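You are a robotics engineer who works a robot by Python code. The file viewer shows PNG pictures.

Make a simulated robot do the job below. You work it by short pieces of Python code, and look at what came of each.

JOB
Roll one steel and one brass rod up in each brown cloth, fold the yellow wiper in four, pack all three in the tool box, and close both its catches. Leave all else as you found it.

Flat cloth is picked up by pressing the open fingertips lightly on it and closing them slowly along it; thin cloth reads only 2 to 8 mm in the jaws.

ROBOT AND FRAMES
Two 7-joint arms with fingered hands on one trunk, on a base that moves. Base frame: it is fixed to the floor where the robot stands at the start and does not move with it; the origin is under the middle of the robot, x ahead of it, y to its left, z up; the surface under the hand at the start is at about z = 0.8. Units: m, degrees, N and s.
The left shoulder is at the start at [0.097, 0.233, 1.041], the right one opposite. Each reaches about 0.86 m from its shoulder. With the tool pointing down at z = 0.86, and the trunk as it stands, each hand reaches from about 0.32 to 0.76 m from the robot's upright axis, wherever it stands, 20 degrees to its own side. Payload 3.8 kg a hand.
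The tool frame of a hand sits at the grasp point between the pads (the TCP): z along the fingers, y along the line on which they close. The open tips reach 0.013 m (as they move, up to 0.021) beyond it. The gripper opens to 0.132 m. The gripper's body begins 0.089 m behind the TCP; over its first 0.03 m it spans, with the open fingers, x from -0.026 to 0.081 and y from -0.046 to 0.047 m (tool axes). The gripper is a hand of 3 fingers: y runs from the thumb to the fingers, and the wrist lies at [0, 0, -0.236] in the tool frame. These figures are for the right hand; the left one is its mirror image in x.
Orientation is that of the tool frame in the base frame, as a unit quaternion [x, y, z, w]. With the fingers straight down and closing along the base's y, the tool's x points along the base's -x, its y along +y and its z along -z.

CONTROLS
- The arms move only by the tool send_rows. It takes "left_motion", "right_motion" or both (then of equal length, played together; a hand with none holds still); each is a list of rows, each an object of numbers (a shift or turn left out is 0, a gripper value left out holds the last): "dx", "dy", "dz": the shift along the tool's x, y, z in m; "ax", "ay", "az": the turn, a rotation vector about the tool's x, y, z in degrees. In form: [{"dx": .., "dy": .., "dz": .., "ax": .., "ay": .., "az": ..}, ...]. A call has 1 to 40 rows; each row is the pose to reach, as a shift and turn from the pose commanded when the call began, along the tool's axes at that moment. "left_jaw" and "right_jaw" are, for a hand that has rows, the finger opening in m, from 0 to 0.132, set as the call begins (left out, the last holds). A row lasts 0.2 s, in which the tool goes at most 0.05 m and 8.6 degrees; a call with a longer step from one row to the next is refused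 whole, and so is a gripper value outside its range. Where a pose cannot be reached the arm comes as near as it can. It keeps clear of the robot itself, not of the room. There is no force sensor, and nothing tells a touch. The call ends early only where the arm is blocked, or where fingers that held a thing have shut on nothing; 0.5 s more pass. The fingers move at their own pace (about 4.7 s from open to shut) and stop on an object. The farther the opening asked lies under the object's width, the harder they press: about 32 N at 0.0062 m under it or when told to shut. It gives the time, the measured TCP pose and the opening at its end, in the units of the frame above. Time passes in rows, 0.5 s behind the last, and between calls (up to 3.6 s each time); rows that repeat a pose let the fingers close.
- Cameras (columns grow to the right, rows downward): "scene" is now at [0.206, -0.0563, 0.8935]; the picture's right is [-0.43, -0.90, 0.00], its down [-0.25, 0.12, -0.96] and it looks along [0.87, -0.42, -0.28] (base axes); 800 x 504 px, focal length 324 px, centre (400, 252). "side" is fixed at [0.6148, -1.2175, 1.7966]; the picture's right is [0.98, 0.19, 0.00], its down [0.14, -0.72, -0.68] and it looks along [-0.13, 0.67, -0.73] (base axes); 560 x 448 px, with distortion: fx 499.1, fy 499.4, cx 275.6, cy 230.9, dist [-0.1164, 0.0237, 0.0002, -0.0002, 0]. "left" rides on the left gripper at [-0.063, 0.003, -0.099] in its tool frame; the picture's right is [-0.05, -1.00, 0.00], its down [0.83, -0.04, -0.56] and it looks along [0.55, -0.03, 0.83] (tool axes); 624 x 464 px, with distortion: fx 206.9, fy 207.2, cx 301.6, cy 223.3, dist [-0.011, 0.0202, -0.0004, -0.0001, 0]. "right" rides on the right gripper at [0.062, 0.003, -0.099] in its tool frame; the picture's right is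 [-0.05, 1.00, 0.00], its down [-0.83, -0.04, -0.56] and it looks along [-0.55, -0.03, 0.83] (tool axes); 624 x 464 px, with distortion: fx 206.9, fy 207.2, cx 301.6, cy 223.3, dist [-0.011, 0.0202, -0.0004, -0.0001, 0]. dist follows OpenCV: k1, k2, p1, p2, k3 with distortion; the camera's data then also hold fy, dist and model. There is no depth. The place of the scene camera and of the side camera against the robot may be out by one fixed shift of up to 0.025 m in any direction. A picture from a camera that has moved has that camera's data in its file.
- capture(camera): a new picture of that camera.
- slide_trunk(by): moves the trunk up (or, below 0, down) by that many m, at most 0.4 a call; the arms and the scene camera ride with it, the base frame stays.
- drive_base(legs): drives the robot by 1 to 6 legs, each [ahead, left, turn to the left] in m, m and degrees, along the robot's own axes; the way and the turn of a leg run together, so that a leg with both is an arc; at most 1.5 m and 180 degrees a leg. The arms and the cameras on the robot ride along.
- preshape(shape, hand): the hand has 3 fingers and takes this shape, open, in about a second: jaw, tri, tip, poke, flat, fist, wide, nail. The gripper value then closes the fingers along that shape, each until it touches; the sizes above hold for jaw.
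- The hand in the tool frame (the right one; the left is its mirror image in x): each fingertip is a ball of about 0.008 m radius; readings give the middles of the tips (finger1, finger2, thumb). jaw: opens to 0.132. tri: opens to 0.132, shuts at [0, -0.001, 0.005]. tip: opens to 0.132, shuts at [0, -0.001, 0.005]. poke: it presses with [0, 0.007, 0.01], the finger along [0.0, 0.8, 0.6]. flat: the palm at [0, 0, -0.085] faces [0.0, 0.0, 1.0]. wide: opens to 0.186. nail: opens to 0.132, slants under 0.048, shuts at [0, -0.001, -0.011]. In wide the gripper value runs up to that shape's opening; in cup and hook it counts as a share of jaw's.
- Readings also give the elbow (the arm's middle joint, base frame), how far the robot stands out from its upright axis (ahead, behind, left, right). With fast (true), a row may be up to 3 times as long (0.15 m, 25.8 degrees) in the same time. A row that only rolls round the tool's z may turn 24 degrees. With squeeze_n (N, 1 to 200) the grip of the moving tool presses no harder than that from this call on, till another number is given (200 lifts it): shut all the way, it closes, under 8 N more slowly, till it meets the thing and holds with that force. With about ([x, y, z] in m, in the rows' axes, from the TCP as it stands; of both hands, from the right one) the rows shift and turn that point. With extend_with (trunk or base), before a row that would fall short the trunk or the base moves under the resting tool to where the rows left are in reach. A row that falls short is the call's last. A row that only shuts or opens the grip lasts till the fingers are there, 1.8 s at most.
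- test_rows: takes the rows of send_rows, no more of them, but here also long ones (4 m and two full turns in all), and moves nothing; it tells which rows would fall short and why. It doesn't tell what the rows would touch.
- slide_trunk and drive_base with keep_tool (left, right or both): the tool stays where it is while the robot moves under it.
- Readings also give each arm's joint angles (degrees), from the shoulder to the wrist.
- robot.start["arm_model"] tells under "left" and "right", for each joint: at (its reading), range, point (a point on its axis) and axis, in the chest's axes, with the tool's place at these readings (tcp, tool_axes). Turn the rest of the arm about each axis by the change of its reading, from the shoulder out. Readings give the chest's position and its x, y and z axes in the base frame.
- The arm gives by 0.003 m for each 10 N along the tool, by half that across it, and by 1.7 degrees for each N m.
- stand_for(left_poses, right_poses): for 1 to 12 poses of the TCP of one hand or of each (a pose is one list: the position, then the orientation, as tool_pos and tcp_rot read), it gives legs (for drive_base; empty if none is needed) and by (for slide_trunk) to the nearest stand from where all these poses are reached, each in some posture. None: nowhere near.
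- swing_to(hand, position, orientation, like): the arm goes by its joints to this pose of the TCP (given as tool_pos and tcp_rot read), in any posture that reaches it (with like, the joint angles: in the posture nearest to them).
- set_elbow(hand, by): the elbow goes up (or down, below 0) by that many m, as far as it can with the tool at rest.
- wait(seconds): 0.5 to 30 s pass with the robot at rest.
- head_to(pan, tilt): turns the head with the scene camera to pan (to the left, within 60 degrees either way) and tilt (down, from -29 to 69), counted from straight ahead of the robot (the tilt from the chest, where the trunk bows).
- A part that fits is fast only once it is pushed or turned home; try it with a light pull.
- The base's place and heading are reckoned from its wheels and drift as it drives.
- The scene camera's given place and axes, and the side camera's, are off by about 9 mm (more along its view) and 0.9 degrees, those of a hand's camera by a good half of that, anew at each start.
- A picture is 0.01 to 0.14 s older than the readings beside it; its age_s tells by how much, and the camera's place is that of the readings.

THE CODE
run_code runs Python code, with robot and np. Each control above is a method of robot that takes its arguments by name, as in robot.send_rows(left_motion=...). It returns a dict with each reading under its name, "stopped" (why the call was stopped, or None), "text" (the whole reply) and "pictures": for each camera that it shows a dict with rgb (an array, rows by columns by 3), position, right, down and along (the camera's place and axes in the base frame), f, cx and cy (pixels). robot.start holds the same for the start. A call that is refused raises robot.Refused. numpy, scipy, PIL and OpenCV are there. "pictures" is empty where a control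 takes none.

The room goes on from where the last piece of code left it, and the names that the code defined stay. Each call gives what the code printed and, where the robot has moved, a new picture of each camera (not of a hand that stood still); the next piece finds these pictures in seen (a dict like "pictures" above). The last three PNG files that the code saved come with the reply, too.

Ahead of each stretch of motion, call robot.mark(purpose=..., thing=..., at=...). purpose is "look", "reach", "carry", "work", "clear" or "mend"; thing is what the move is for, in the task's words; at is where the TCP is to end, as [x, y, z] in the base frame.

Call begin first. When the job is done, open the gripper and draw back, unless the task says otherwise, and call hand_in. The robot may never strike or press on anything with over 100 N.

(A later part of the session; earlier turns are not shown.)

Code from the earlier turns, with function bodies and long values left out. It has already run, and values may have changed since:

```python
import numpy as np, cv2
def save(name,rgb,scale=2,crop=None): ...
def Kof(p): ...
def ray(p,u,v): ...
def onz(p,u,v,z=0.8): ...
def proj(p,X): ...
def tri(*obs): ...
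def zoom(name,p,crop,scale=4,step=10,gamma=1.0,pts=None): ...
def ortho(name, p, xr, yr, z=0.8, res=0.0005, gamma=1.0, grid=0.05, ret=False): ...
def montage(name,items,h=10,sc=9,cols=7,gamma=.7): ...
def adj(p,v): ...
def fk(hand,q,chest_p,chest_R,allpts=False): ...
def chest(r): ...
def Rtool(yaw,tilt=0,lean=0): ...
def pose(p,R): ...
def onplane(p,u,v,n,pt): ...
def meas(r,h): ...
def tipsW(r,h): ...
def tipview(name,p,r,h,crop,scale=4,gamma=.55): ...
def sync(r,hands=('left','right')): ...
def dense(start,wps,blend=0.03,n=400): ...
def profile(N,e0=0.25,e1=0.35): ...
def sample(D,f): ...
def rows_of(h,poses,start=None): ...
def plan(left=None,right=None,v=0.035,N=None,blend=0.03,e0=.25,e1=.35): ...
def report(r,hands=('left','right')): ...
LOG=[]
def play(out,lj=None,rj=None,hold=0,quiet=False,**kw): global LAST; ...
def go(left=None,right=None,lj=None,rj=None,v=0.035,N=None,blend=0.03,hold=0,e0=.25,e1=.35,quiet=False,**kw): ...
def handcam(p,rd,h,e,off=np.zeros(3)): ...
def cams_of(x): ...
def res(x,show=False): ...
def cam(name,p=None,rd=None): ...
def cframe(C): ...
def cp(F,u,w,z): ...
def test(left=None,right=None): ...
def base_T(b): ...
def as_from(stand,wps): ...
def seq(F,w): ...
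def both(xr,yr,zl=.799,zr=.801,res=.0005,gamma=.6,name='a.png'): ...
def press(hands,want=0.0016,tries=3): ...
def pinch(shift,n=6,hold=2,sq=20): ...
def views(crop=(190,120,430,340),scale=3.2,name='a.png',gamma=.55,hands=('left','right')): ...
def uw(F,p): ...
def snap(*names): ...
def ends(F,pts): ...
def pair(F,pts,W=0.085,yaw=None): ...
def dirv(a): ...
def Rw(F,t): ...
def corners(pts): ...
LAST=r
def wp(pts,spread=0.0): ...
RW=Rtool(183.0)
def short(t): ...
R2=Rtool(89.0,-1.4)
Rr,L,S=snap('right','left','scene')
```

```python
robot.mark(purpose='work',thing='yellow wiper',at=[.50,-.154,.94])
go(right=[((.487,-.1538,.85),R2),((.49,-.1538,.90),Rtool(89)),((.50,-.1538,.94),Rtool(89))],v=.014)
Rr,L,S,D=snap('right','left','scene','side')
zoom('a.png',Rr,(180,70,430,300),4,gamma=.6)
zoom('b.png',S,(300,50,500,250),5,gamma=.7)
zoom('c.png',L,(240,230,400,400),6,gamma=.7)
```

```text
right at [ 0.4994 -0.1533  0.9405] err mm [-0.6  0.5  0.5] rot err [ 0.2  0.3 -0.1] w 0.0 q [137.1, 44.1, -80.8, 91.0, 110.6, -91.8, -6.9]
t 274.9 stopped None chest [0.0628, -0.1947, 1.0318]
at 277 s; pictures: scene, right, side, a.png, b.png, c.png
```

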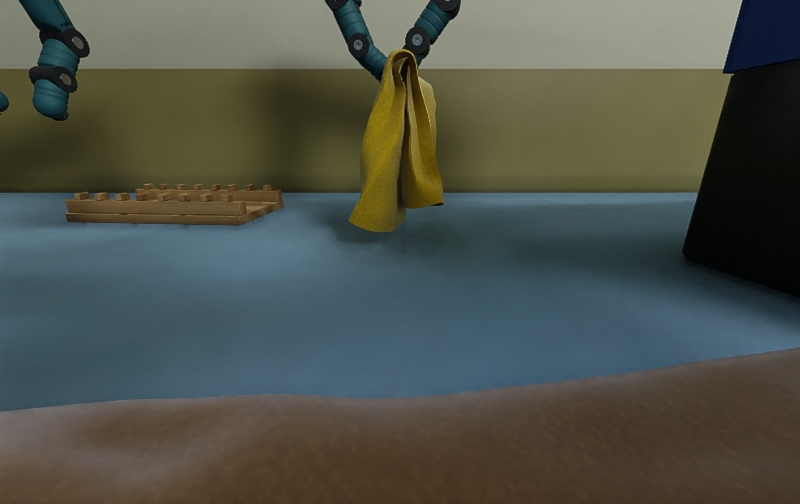

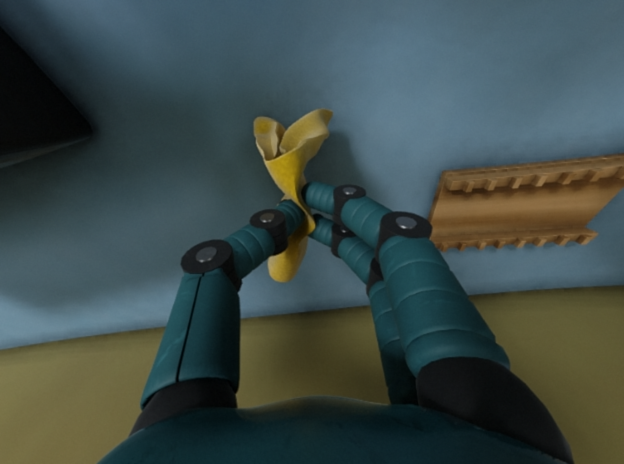

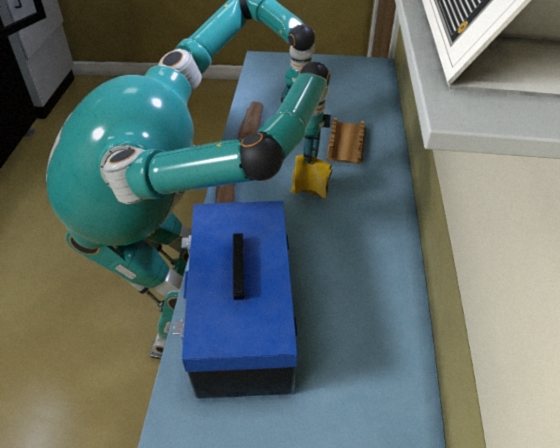

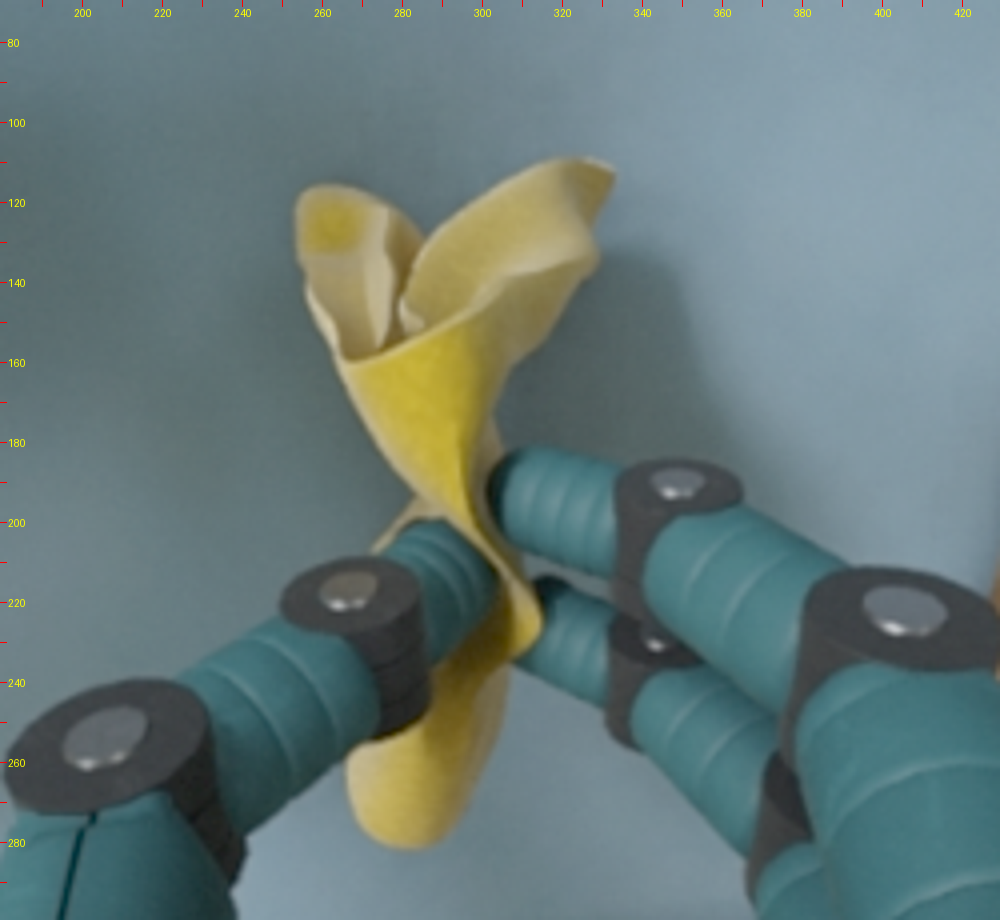

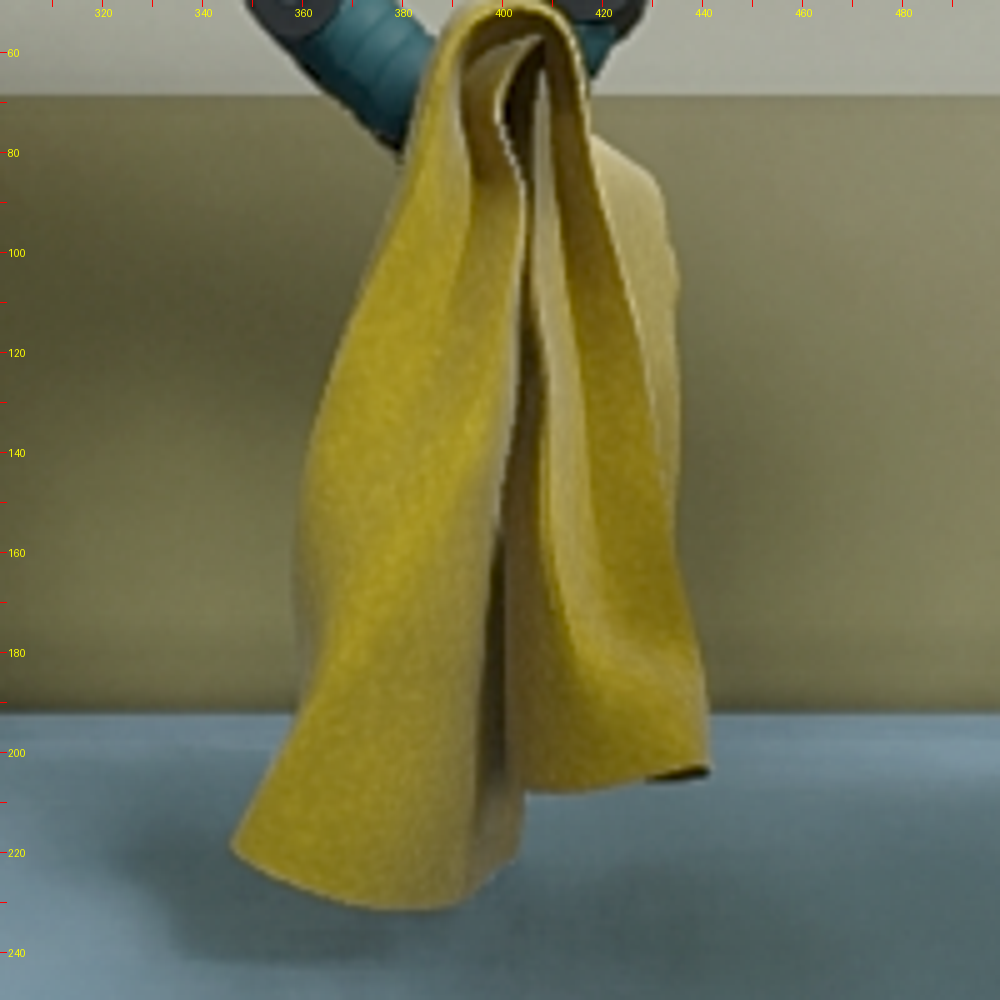

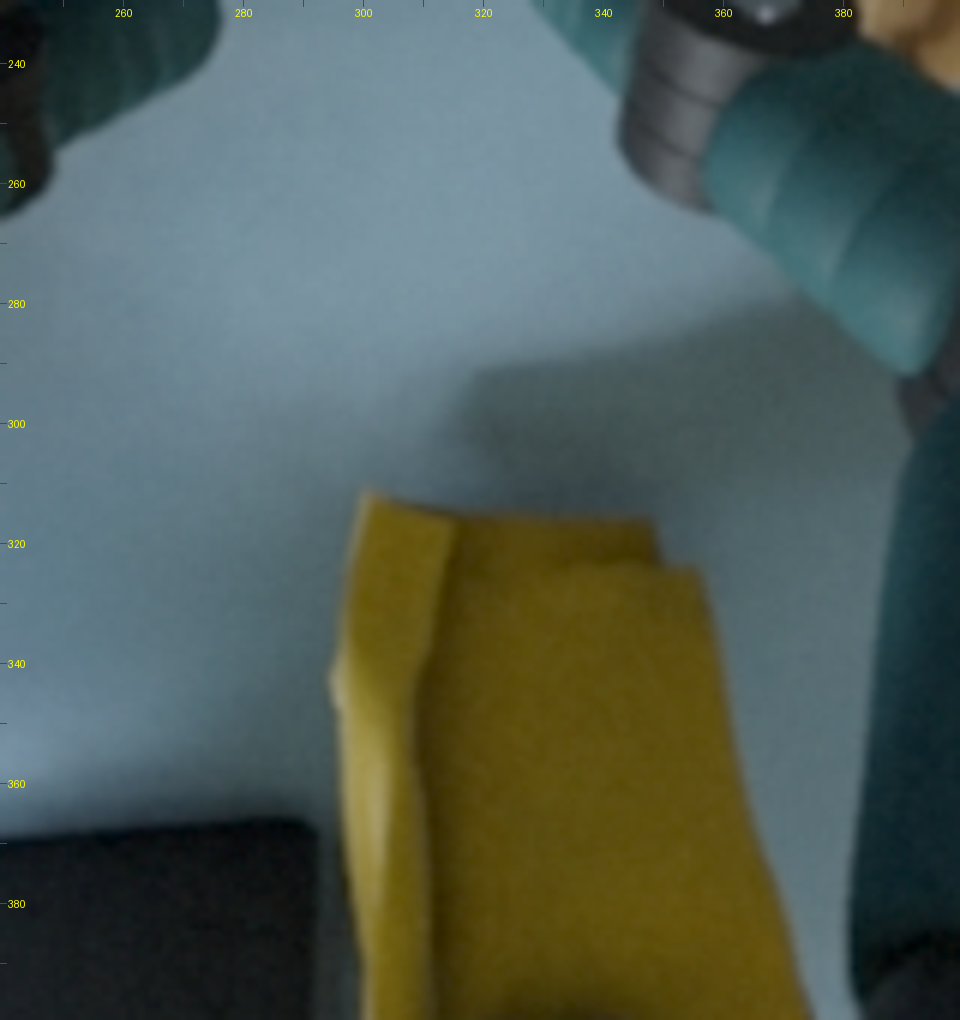

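```python
w=[((.57,-.16,.948),Rtool(135,4)),((.655,-.165,.945),Rtool(184,14)),((.645,-.166,.922),Rtool(184,24)),((.605,-.169,.888),Rtool(184,38)),((.56,-.172,.862),Rtool(184,50)),((.515,-.175,.850),Rtool(184,55))]
print(short(test(right=w)))
robot.mark(purpose='work',thing='yellow wiper',at=list(w[-1][0]))
go(right=w[:2],v=.025,blend=.02,e1=.5)
go(right=w[2:],v=.014,blend=.02)
print(LAST['right_elbow'])
Rr,L,S,D=snap('right','left','scene','side')
zoom('a.png',Rr,(150,70,430,330),3.5,gamma=.6)
zoom('b.png',S,(300,130,540,270),5,gamma=.7)
zoom('c.png',L,(280,220,440,360),6,gamma=.7)
```

```text
every row is in reach
right at [ 0.6551 -0.1642  0.945 ] err mm [0.1 0.8 0. ] rot err [-0.1 -0.1  0.2] w 0.0 q [133.4, 38.8, -79.5, 67.3, 92.6, -89.5, -121.4]
t 280.6 stopped None chest [0.0629, -0.1946, 1.0311]
right at [ 0.5152 -0.1746  0.8499] err mm [ 0.2  0.4 -0.1] rot err [ 0.1  0.2 -0. ] w 0.0 q [127.0, 40.8, -95.8, 131.9, 39.8, -100.1, -56.6]
t 285.1 stopped None chest [0.063, -0.1946, 1.0301]
[0.4499, -0.439, 1.0889]
at 285 s; pictures: scene, right, side, a.png, b.png, c.png
```

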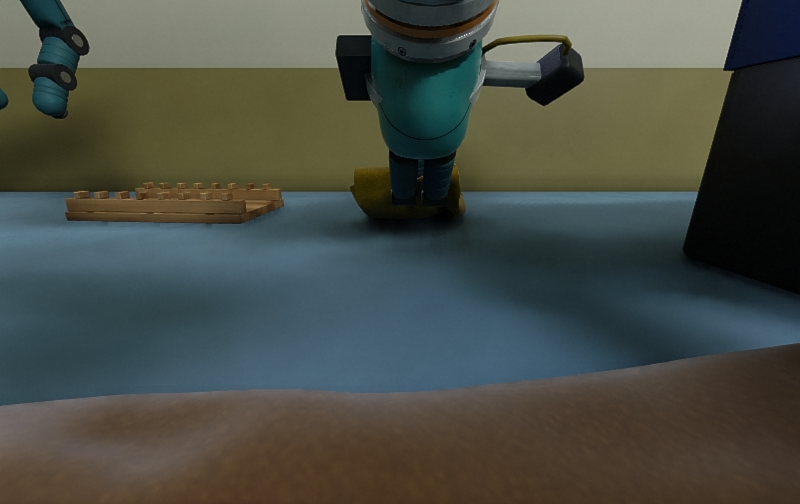

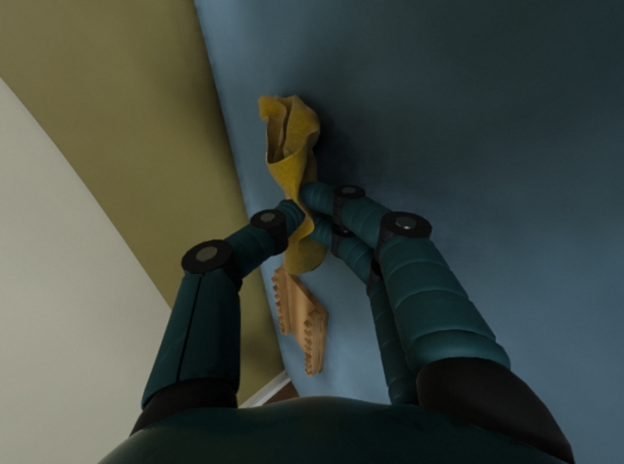

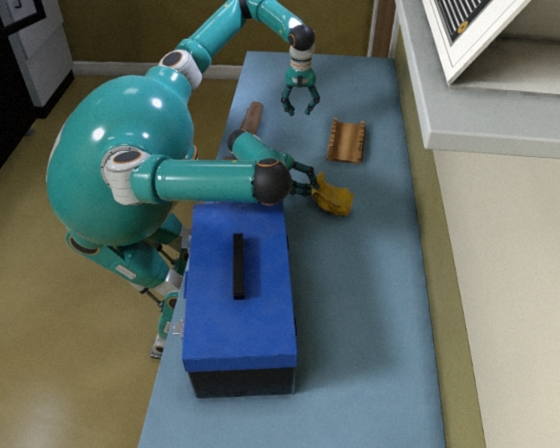

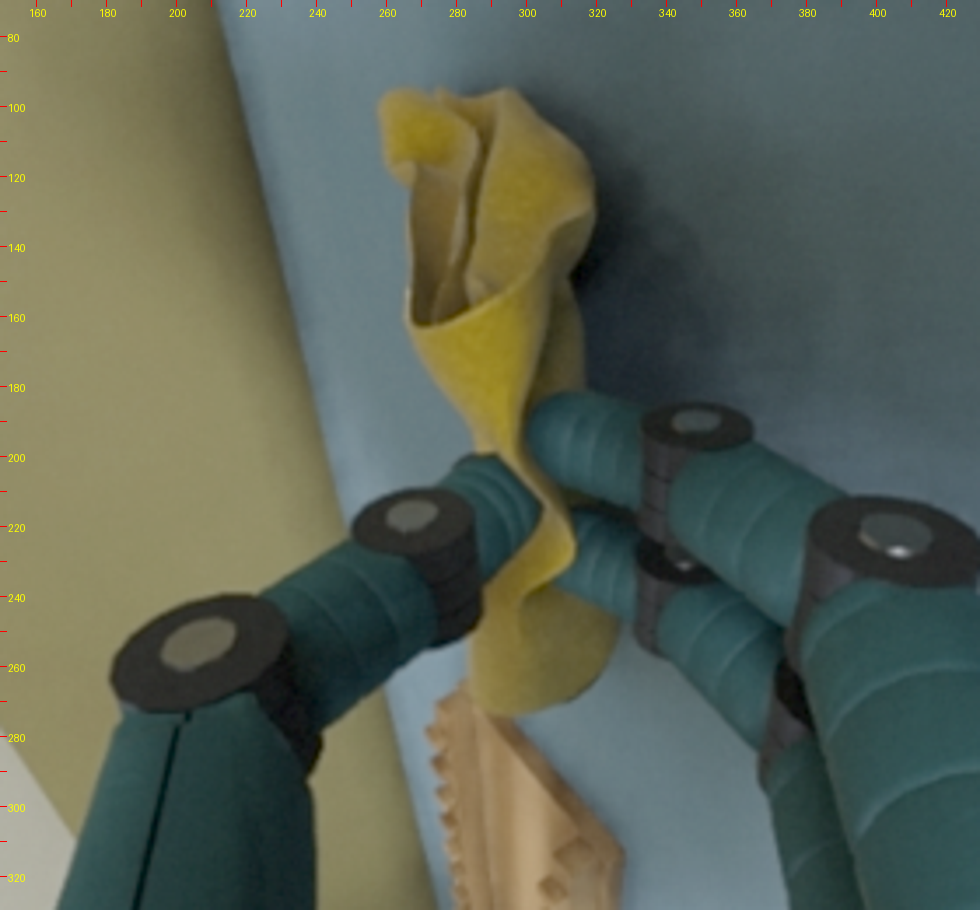

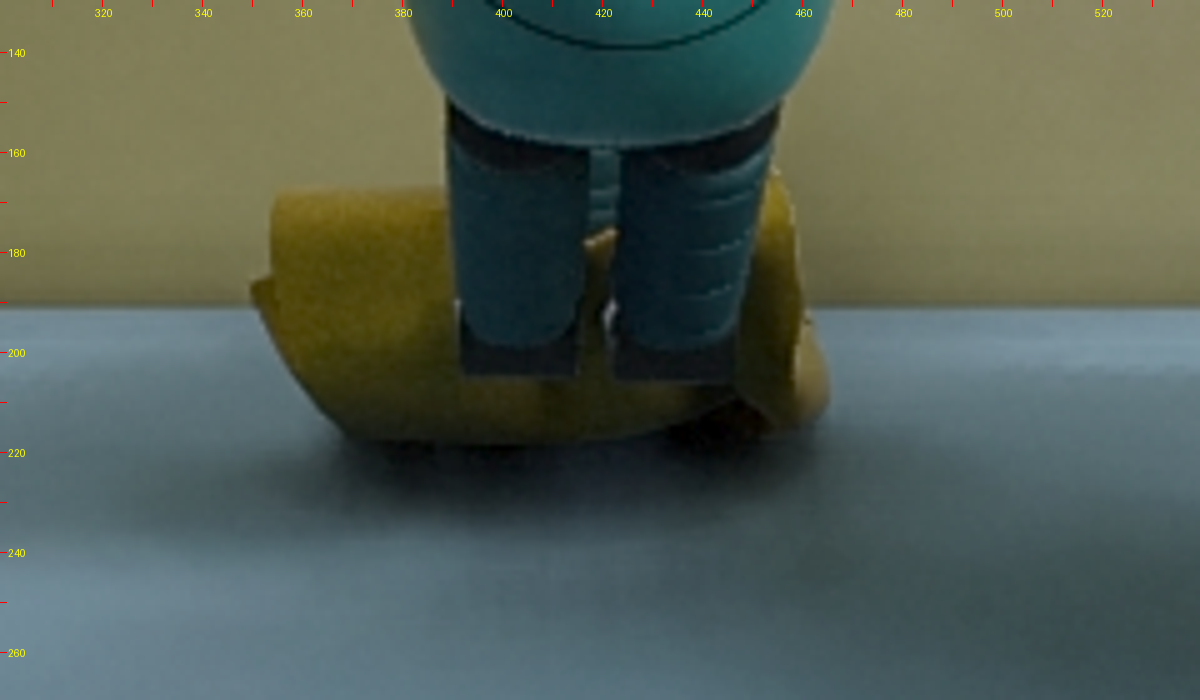

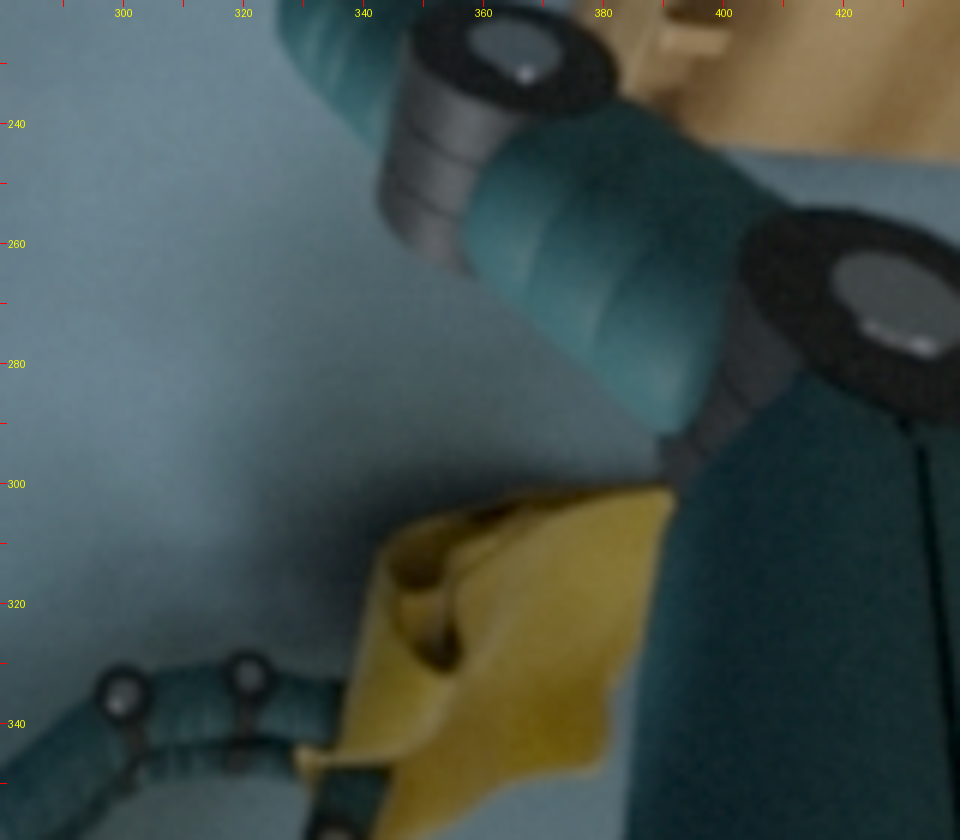

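```python
robot.mark(purpose='clear',thing='yellow wiper',at=[.53,-.17,.92])
Rt=Rtool(184,55)
play({'right':[(np.array(p),Rt) for p in((.510,-.1753,.848),(.506,-.1756,.847),(.503,-.1758,.847),(.499,-.176,.848))]},rj=.022)
go(right=[((.472,-.178,.862),Rtool(184,48)),((.475,-.178,.905),Rtool(184,28)),((.53,-.175,.925),Rtool(184,3))],v=.024,blend=.02)
Rr,L,S,D=snap('right','left','scene','side')
ortho('a.png',Rr,(.46,.67),(-.27,-.05),z=.81,res=.00025,gamma=.7,grid=.025)
zoom('b.png',S,(300,150,540,270),5,gamma=.7)
zoom('c.png',L,(300,250,420,360),8,gamma=.7)
```

```text
right at [ 0.4995 -0.1762  0.8482] err mm [ 0.5 -0.2  0.2] rot err [0.  0.1 0. ] w 0.0222 q [126.7, 39.3, -95.5, 134.0, 40.3, -103.0, -54.4]
t 286.4 stopped None chest [0.063, -0.1946, 1.0301]
right at [ 0.5297 -0.1741  0.9257] err mm [-0.3  0.9  0.7] rot err [-0.1 -0.1  0.1] w 0.0221 q [128.8, 45.5, -72.7, 91.5, 100.5, -96.4, -103.7]
t 288.7 stopped None chest [0.0628, -0.1945, 1.0319]
at 289 s; pictures: scene, right, side, a.png, b.png, c.png
```

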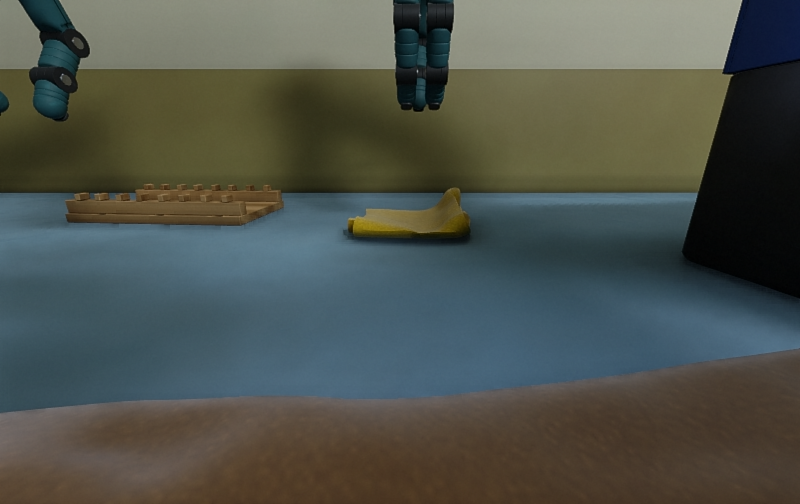

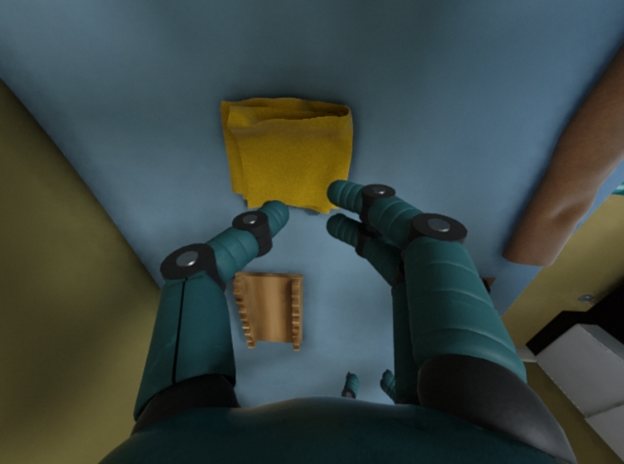

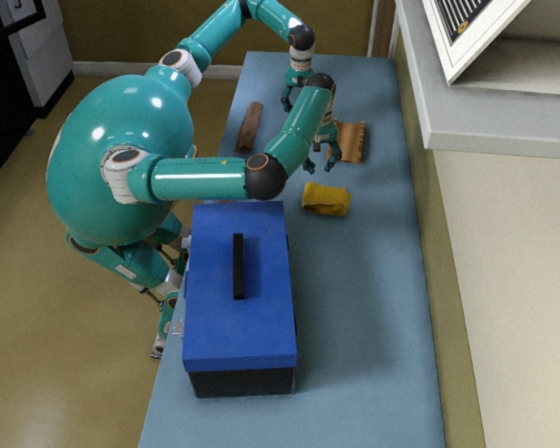

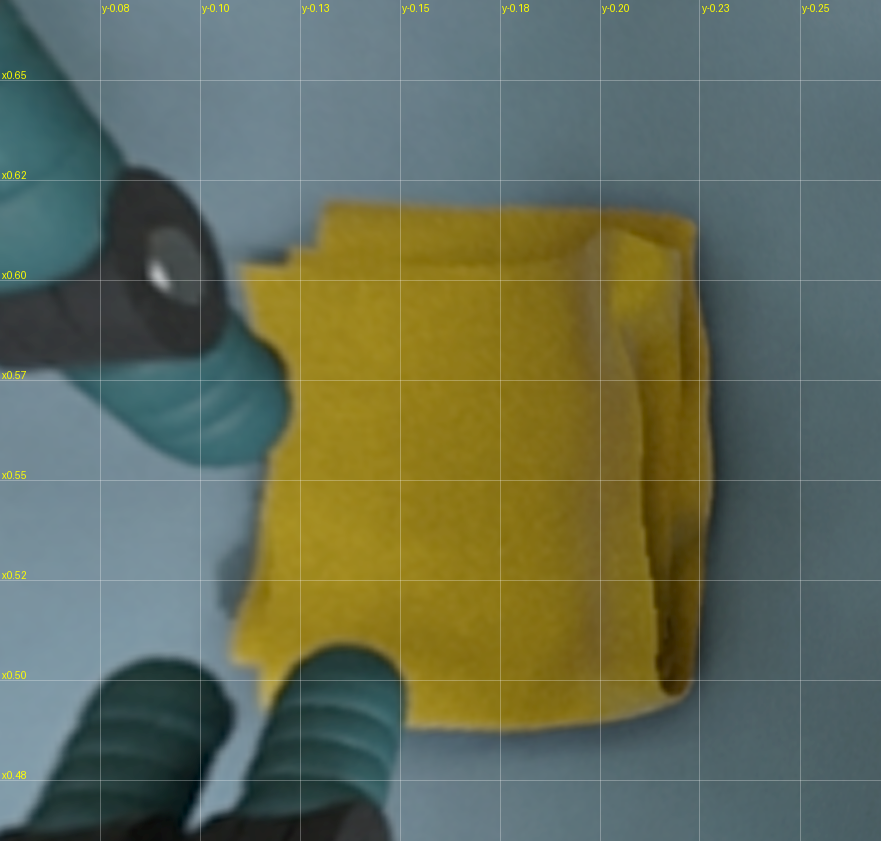

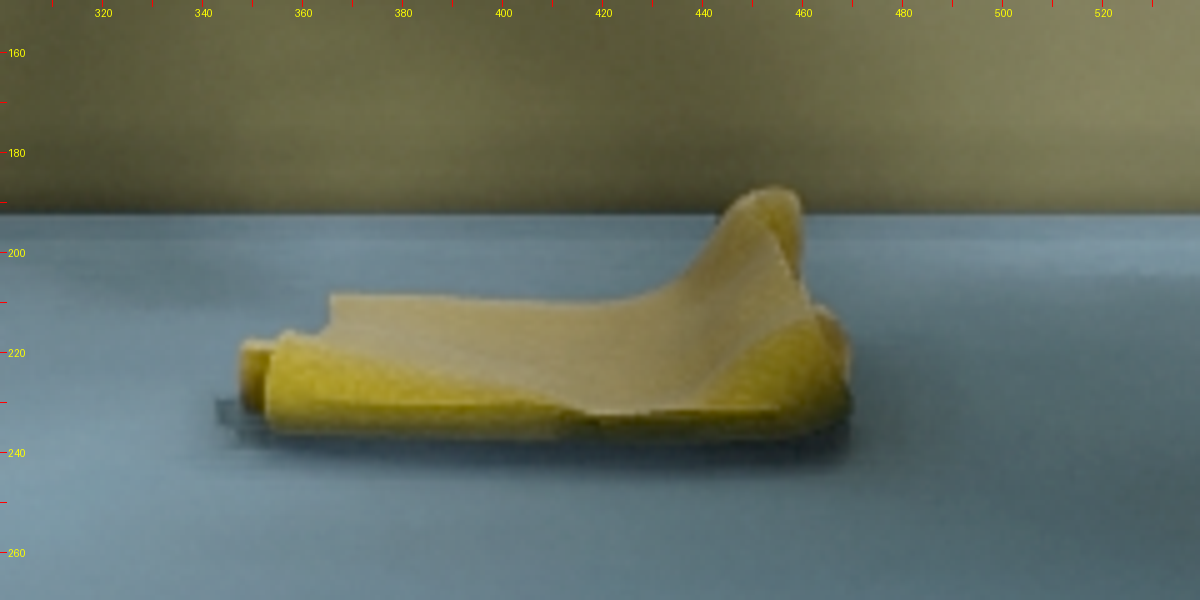

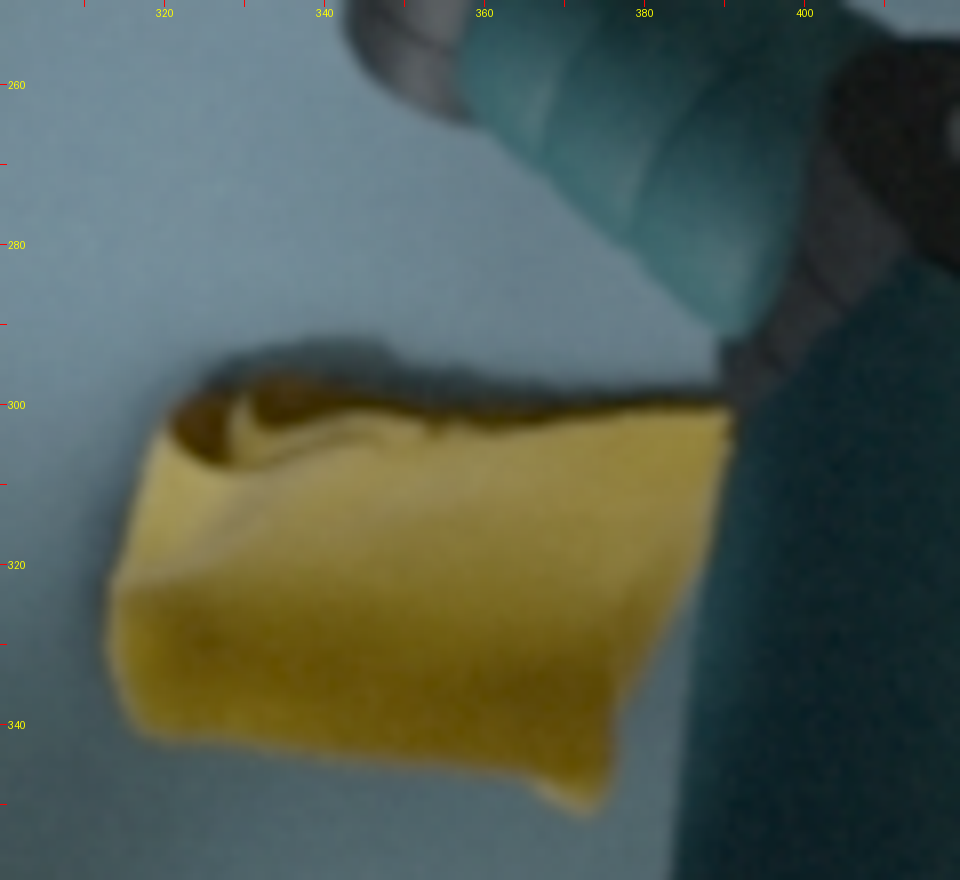

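```python
RW=Rtool(181,-1)
robot.mark(purpose='work',thing='yellow wiper',at=[.582,-.209,.82])
go(right=[((.572,-.205,.885),RW),((.582,-.208,.865),RW),((.582,-.209,.8195),RW)],rj=.016,v=.018,blend=.015,e1=.6)
Rr,S=snap('right','scene');zoom('a.png',Rr,(150,70,480,330),3,gamma=.6);zoom('b.png',S,(300,150,540,270),5,gamma=.7)
```

```text
right at [ 0.5824 -0.2085  0.8201] err mm [0.4 0.5 0.6] rot err [-0.2 -0.  -0. ] w 0.0166 q [118.3, 45.3, -77.0, 82.6, 95.1, -89.5, -112.6]
t 291.6 stopped None chest [0.0627, -0.1945, 1.0317]
at 292 s; pictures: scene, right, side, a.png, b.png
```

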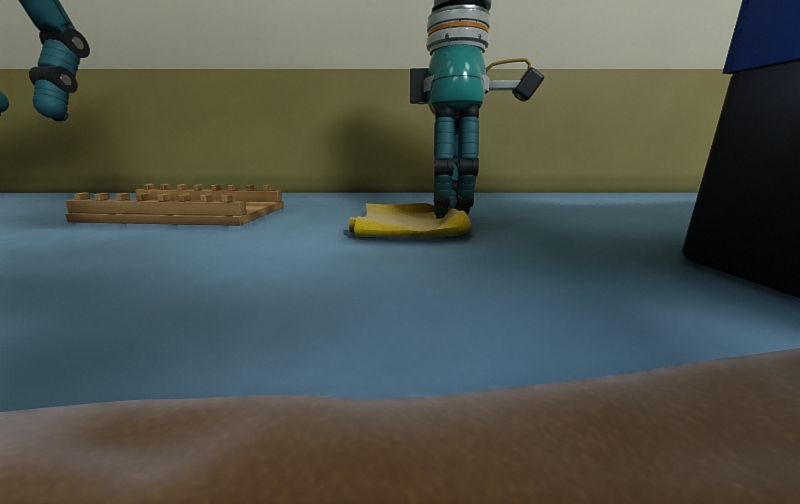

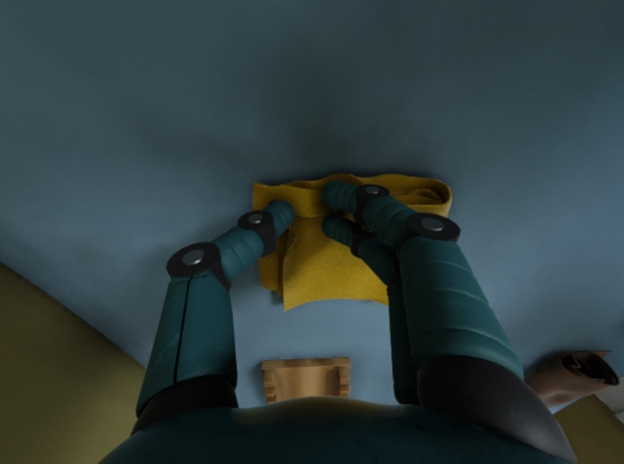

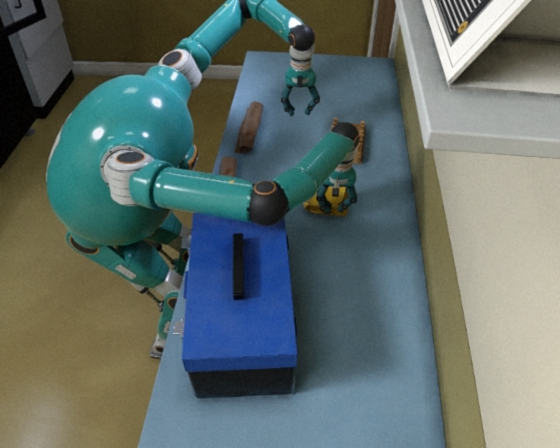

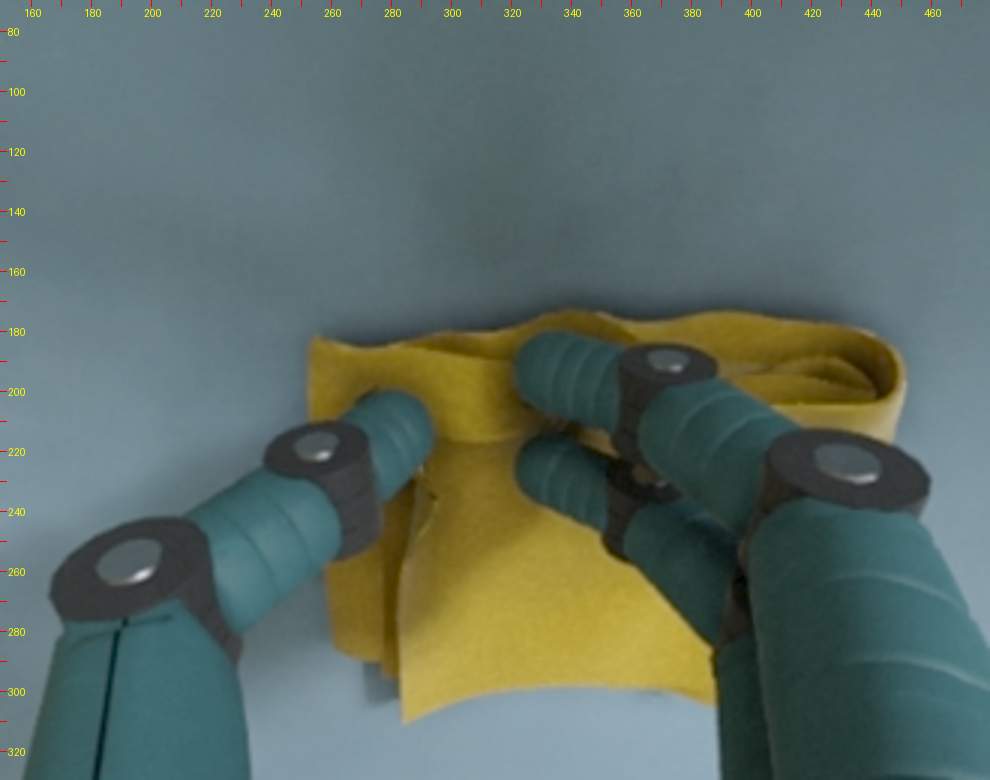

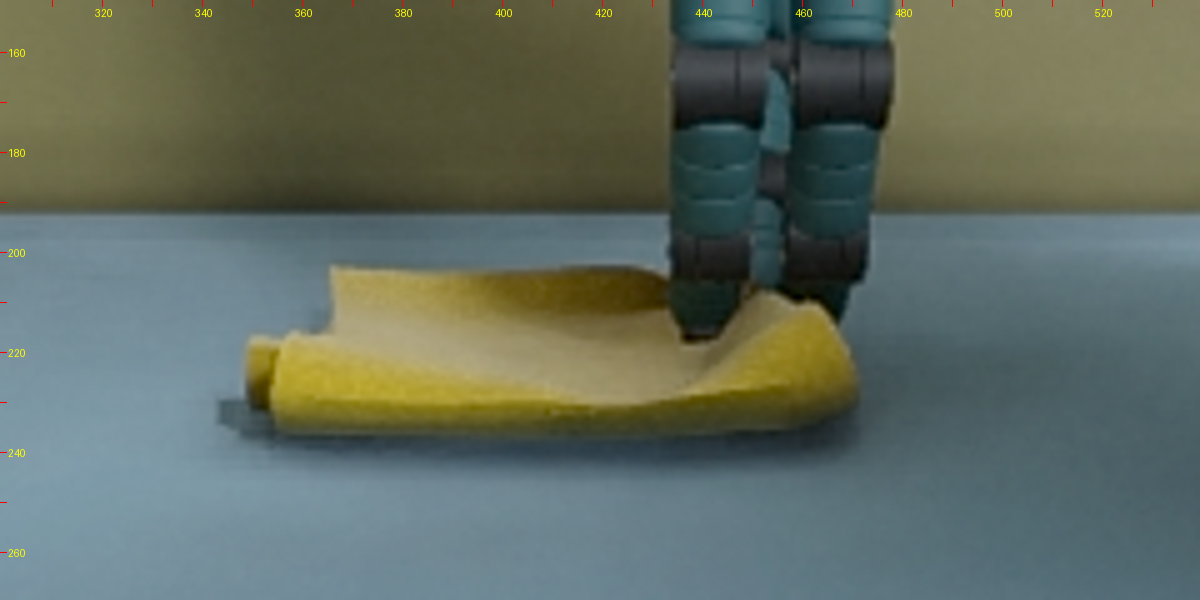

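```python
robot.mark(purpose='work',thing='yellow wiper',at=[.52,-.21,.865])
go(right=[((.582,-.209,.85),RW),((.555,-.209,.868),RW),((.52,-.209,.865),RW)],v=.02,blend=.015)
Rr,L,S=snap('right','left','scene');zoom('a.png',Rr,(130,90,430,310),4,gamma=.6);zoom('b.png',S,(300,150,540,270),5,gamma=.7);zoom('c.png',L,(300,270,420,370),8,gamma=.7)
```

```text
right at [ 0.5199 -0.209   0.8653] err mm [-0.1 -0.   0.3] rot err [-0.2 -0.  -0. ] w 0.0154 q [122.0, 50.3, -74.5, 97.6, 99.5, -92.5, -101.2]
t 293.6 stopped None chest [0.063, -0.1946, 1.0316]
at 294 s; pictures: scene, right, side, a.png, b.png, c.png
```

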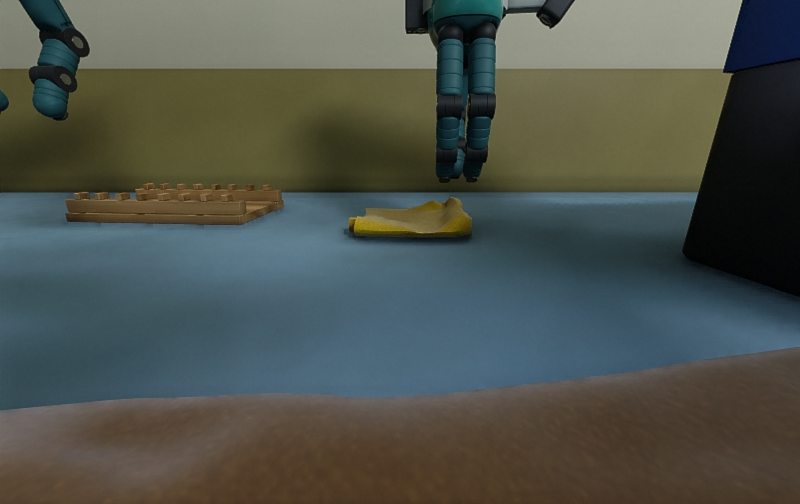

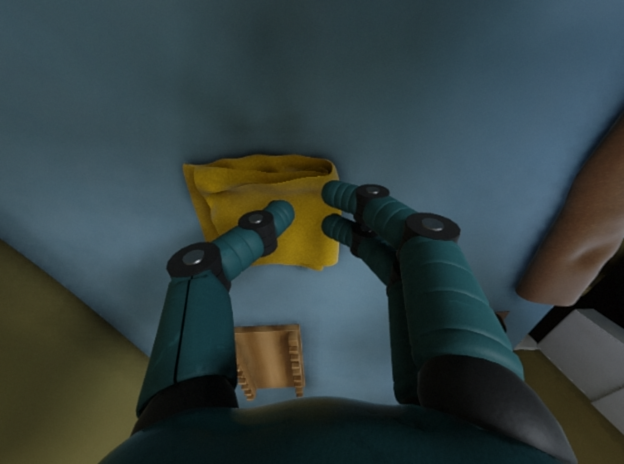

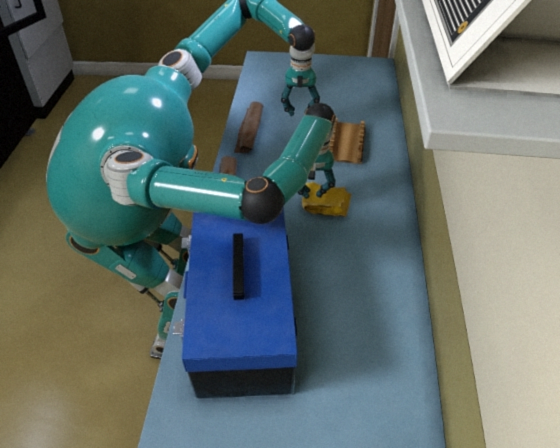

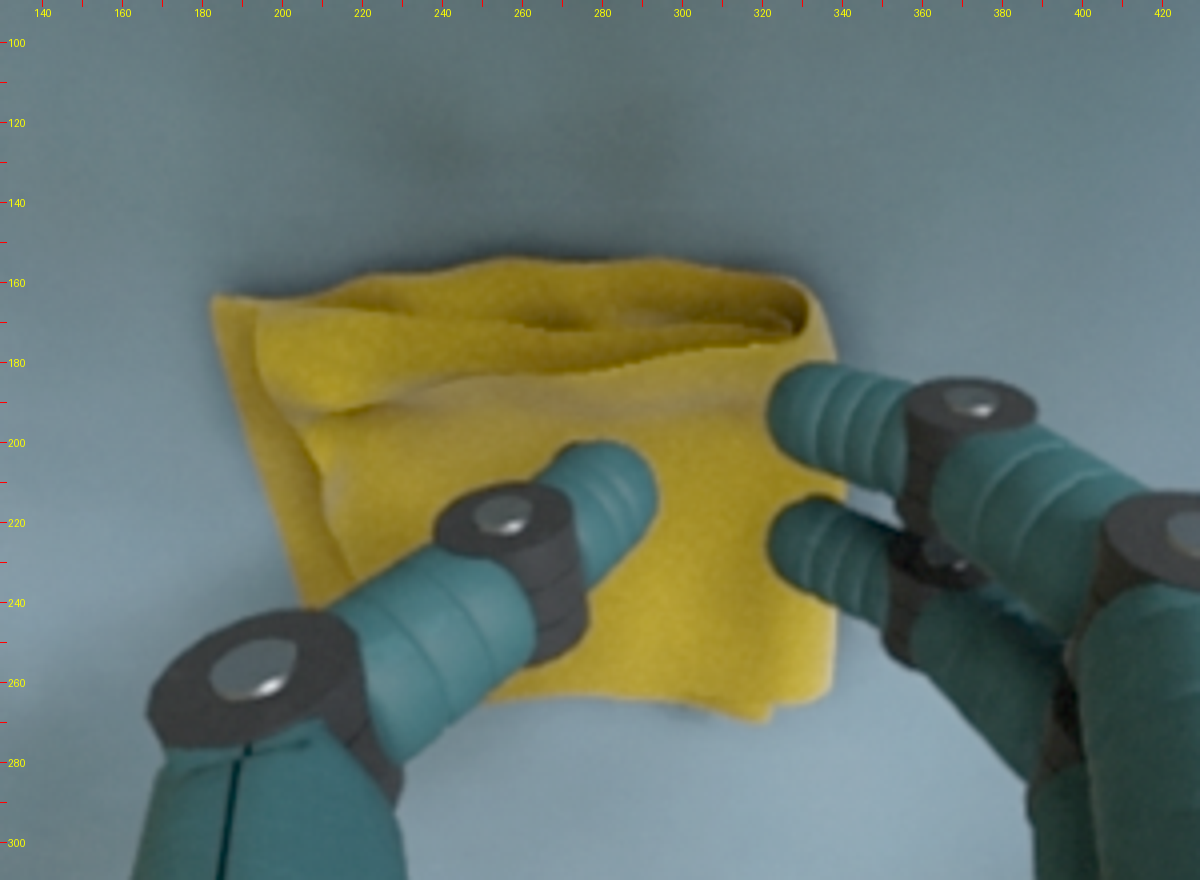

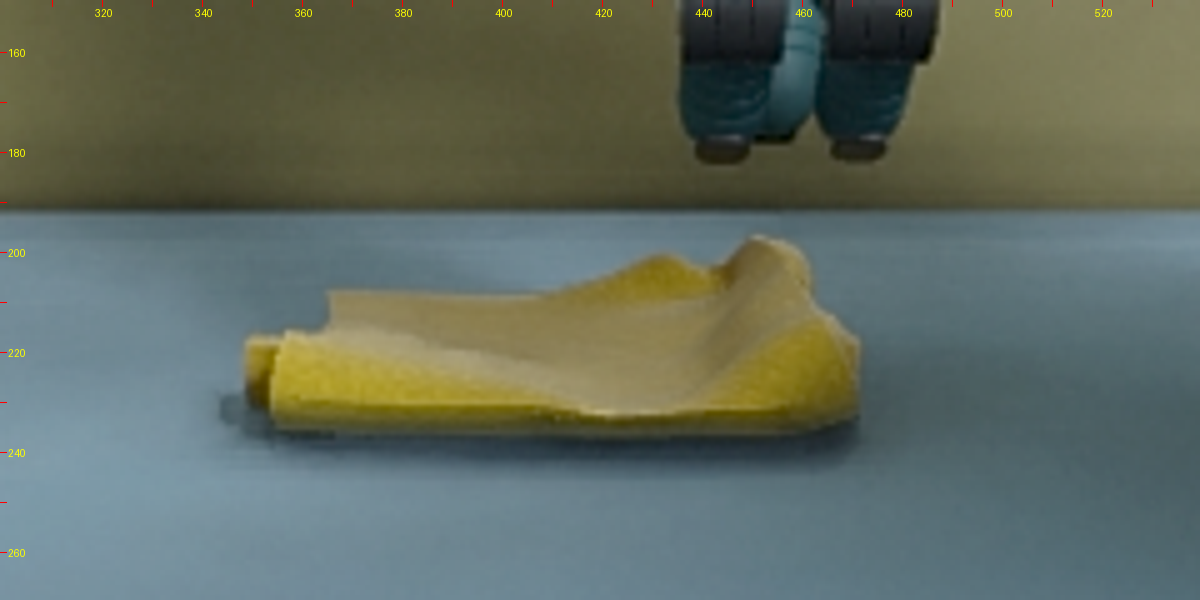

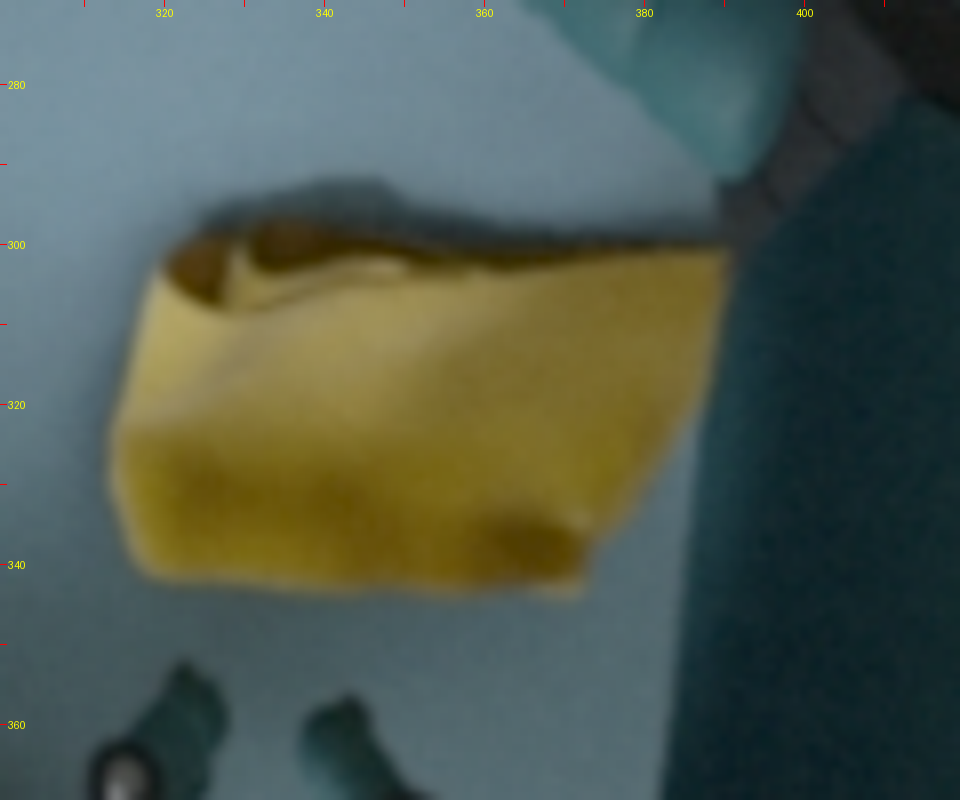

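```python
D,=snap('side')
zoom('a.png',D,(160,190,310,405),5,gamma=.6)
p=robot.start['pictures']['scene']
zoom('b.png',p,(380,0,800,400),3,gamma=.5)
print(len(LOG),[k for k in LOG[0].keys()][:40])
```

```text
98 ['stopped', 'text', 'time_s', 'left_tool_pos', 'left_tcp_rot', 'left_width', 'left_shape', 'left_fingertips', 'left_joint angles', 'left_elbow', 'right_tool_pos', 'right_tcp_rot', 'right_width', 'right_shape', 'right_fingertips', 'right_joint angles', 'right_elbow', "left joints allow a turn about the tool's z of", "right joints allow a turn about the tool's z of", 'trunk travel left (down, up)', 'robot x, y, heading', 'stands out', 'chest position', 'chest axes', 'head pan, tilt', 'pictures']
at 294 s; pictures: a.png, b.png
```

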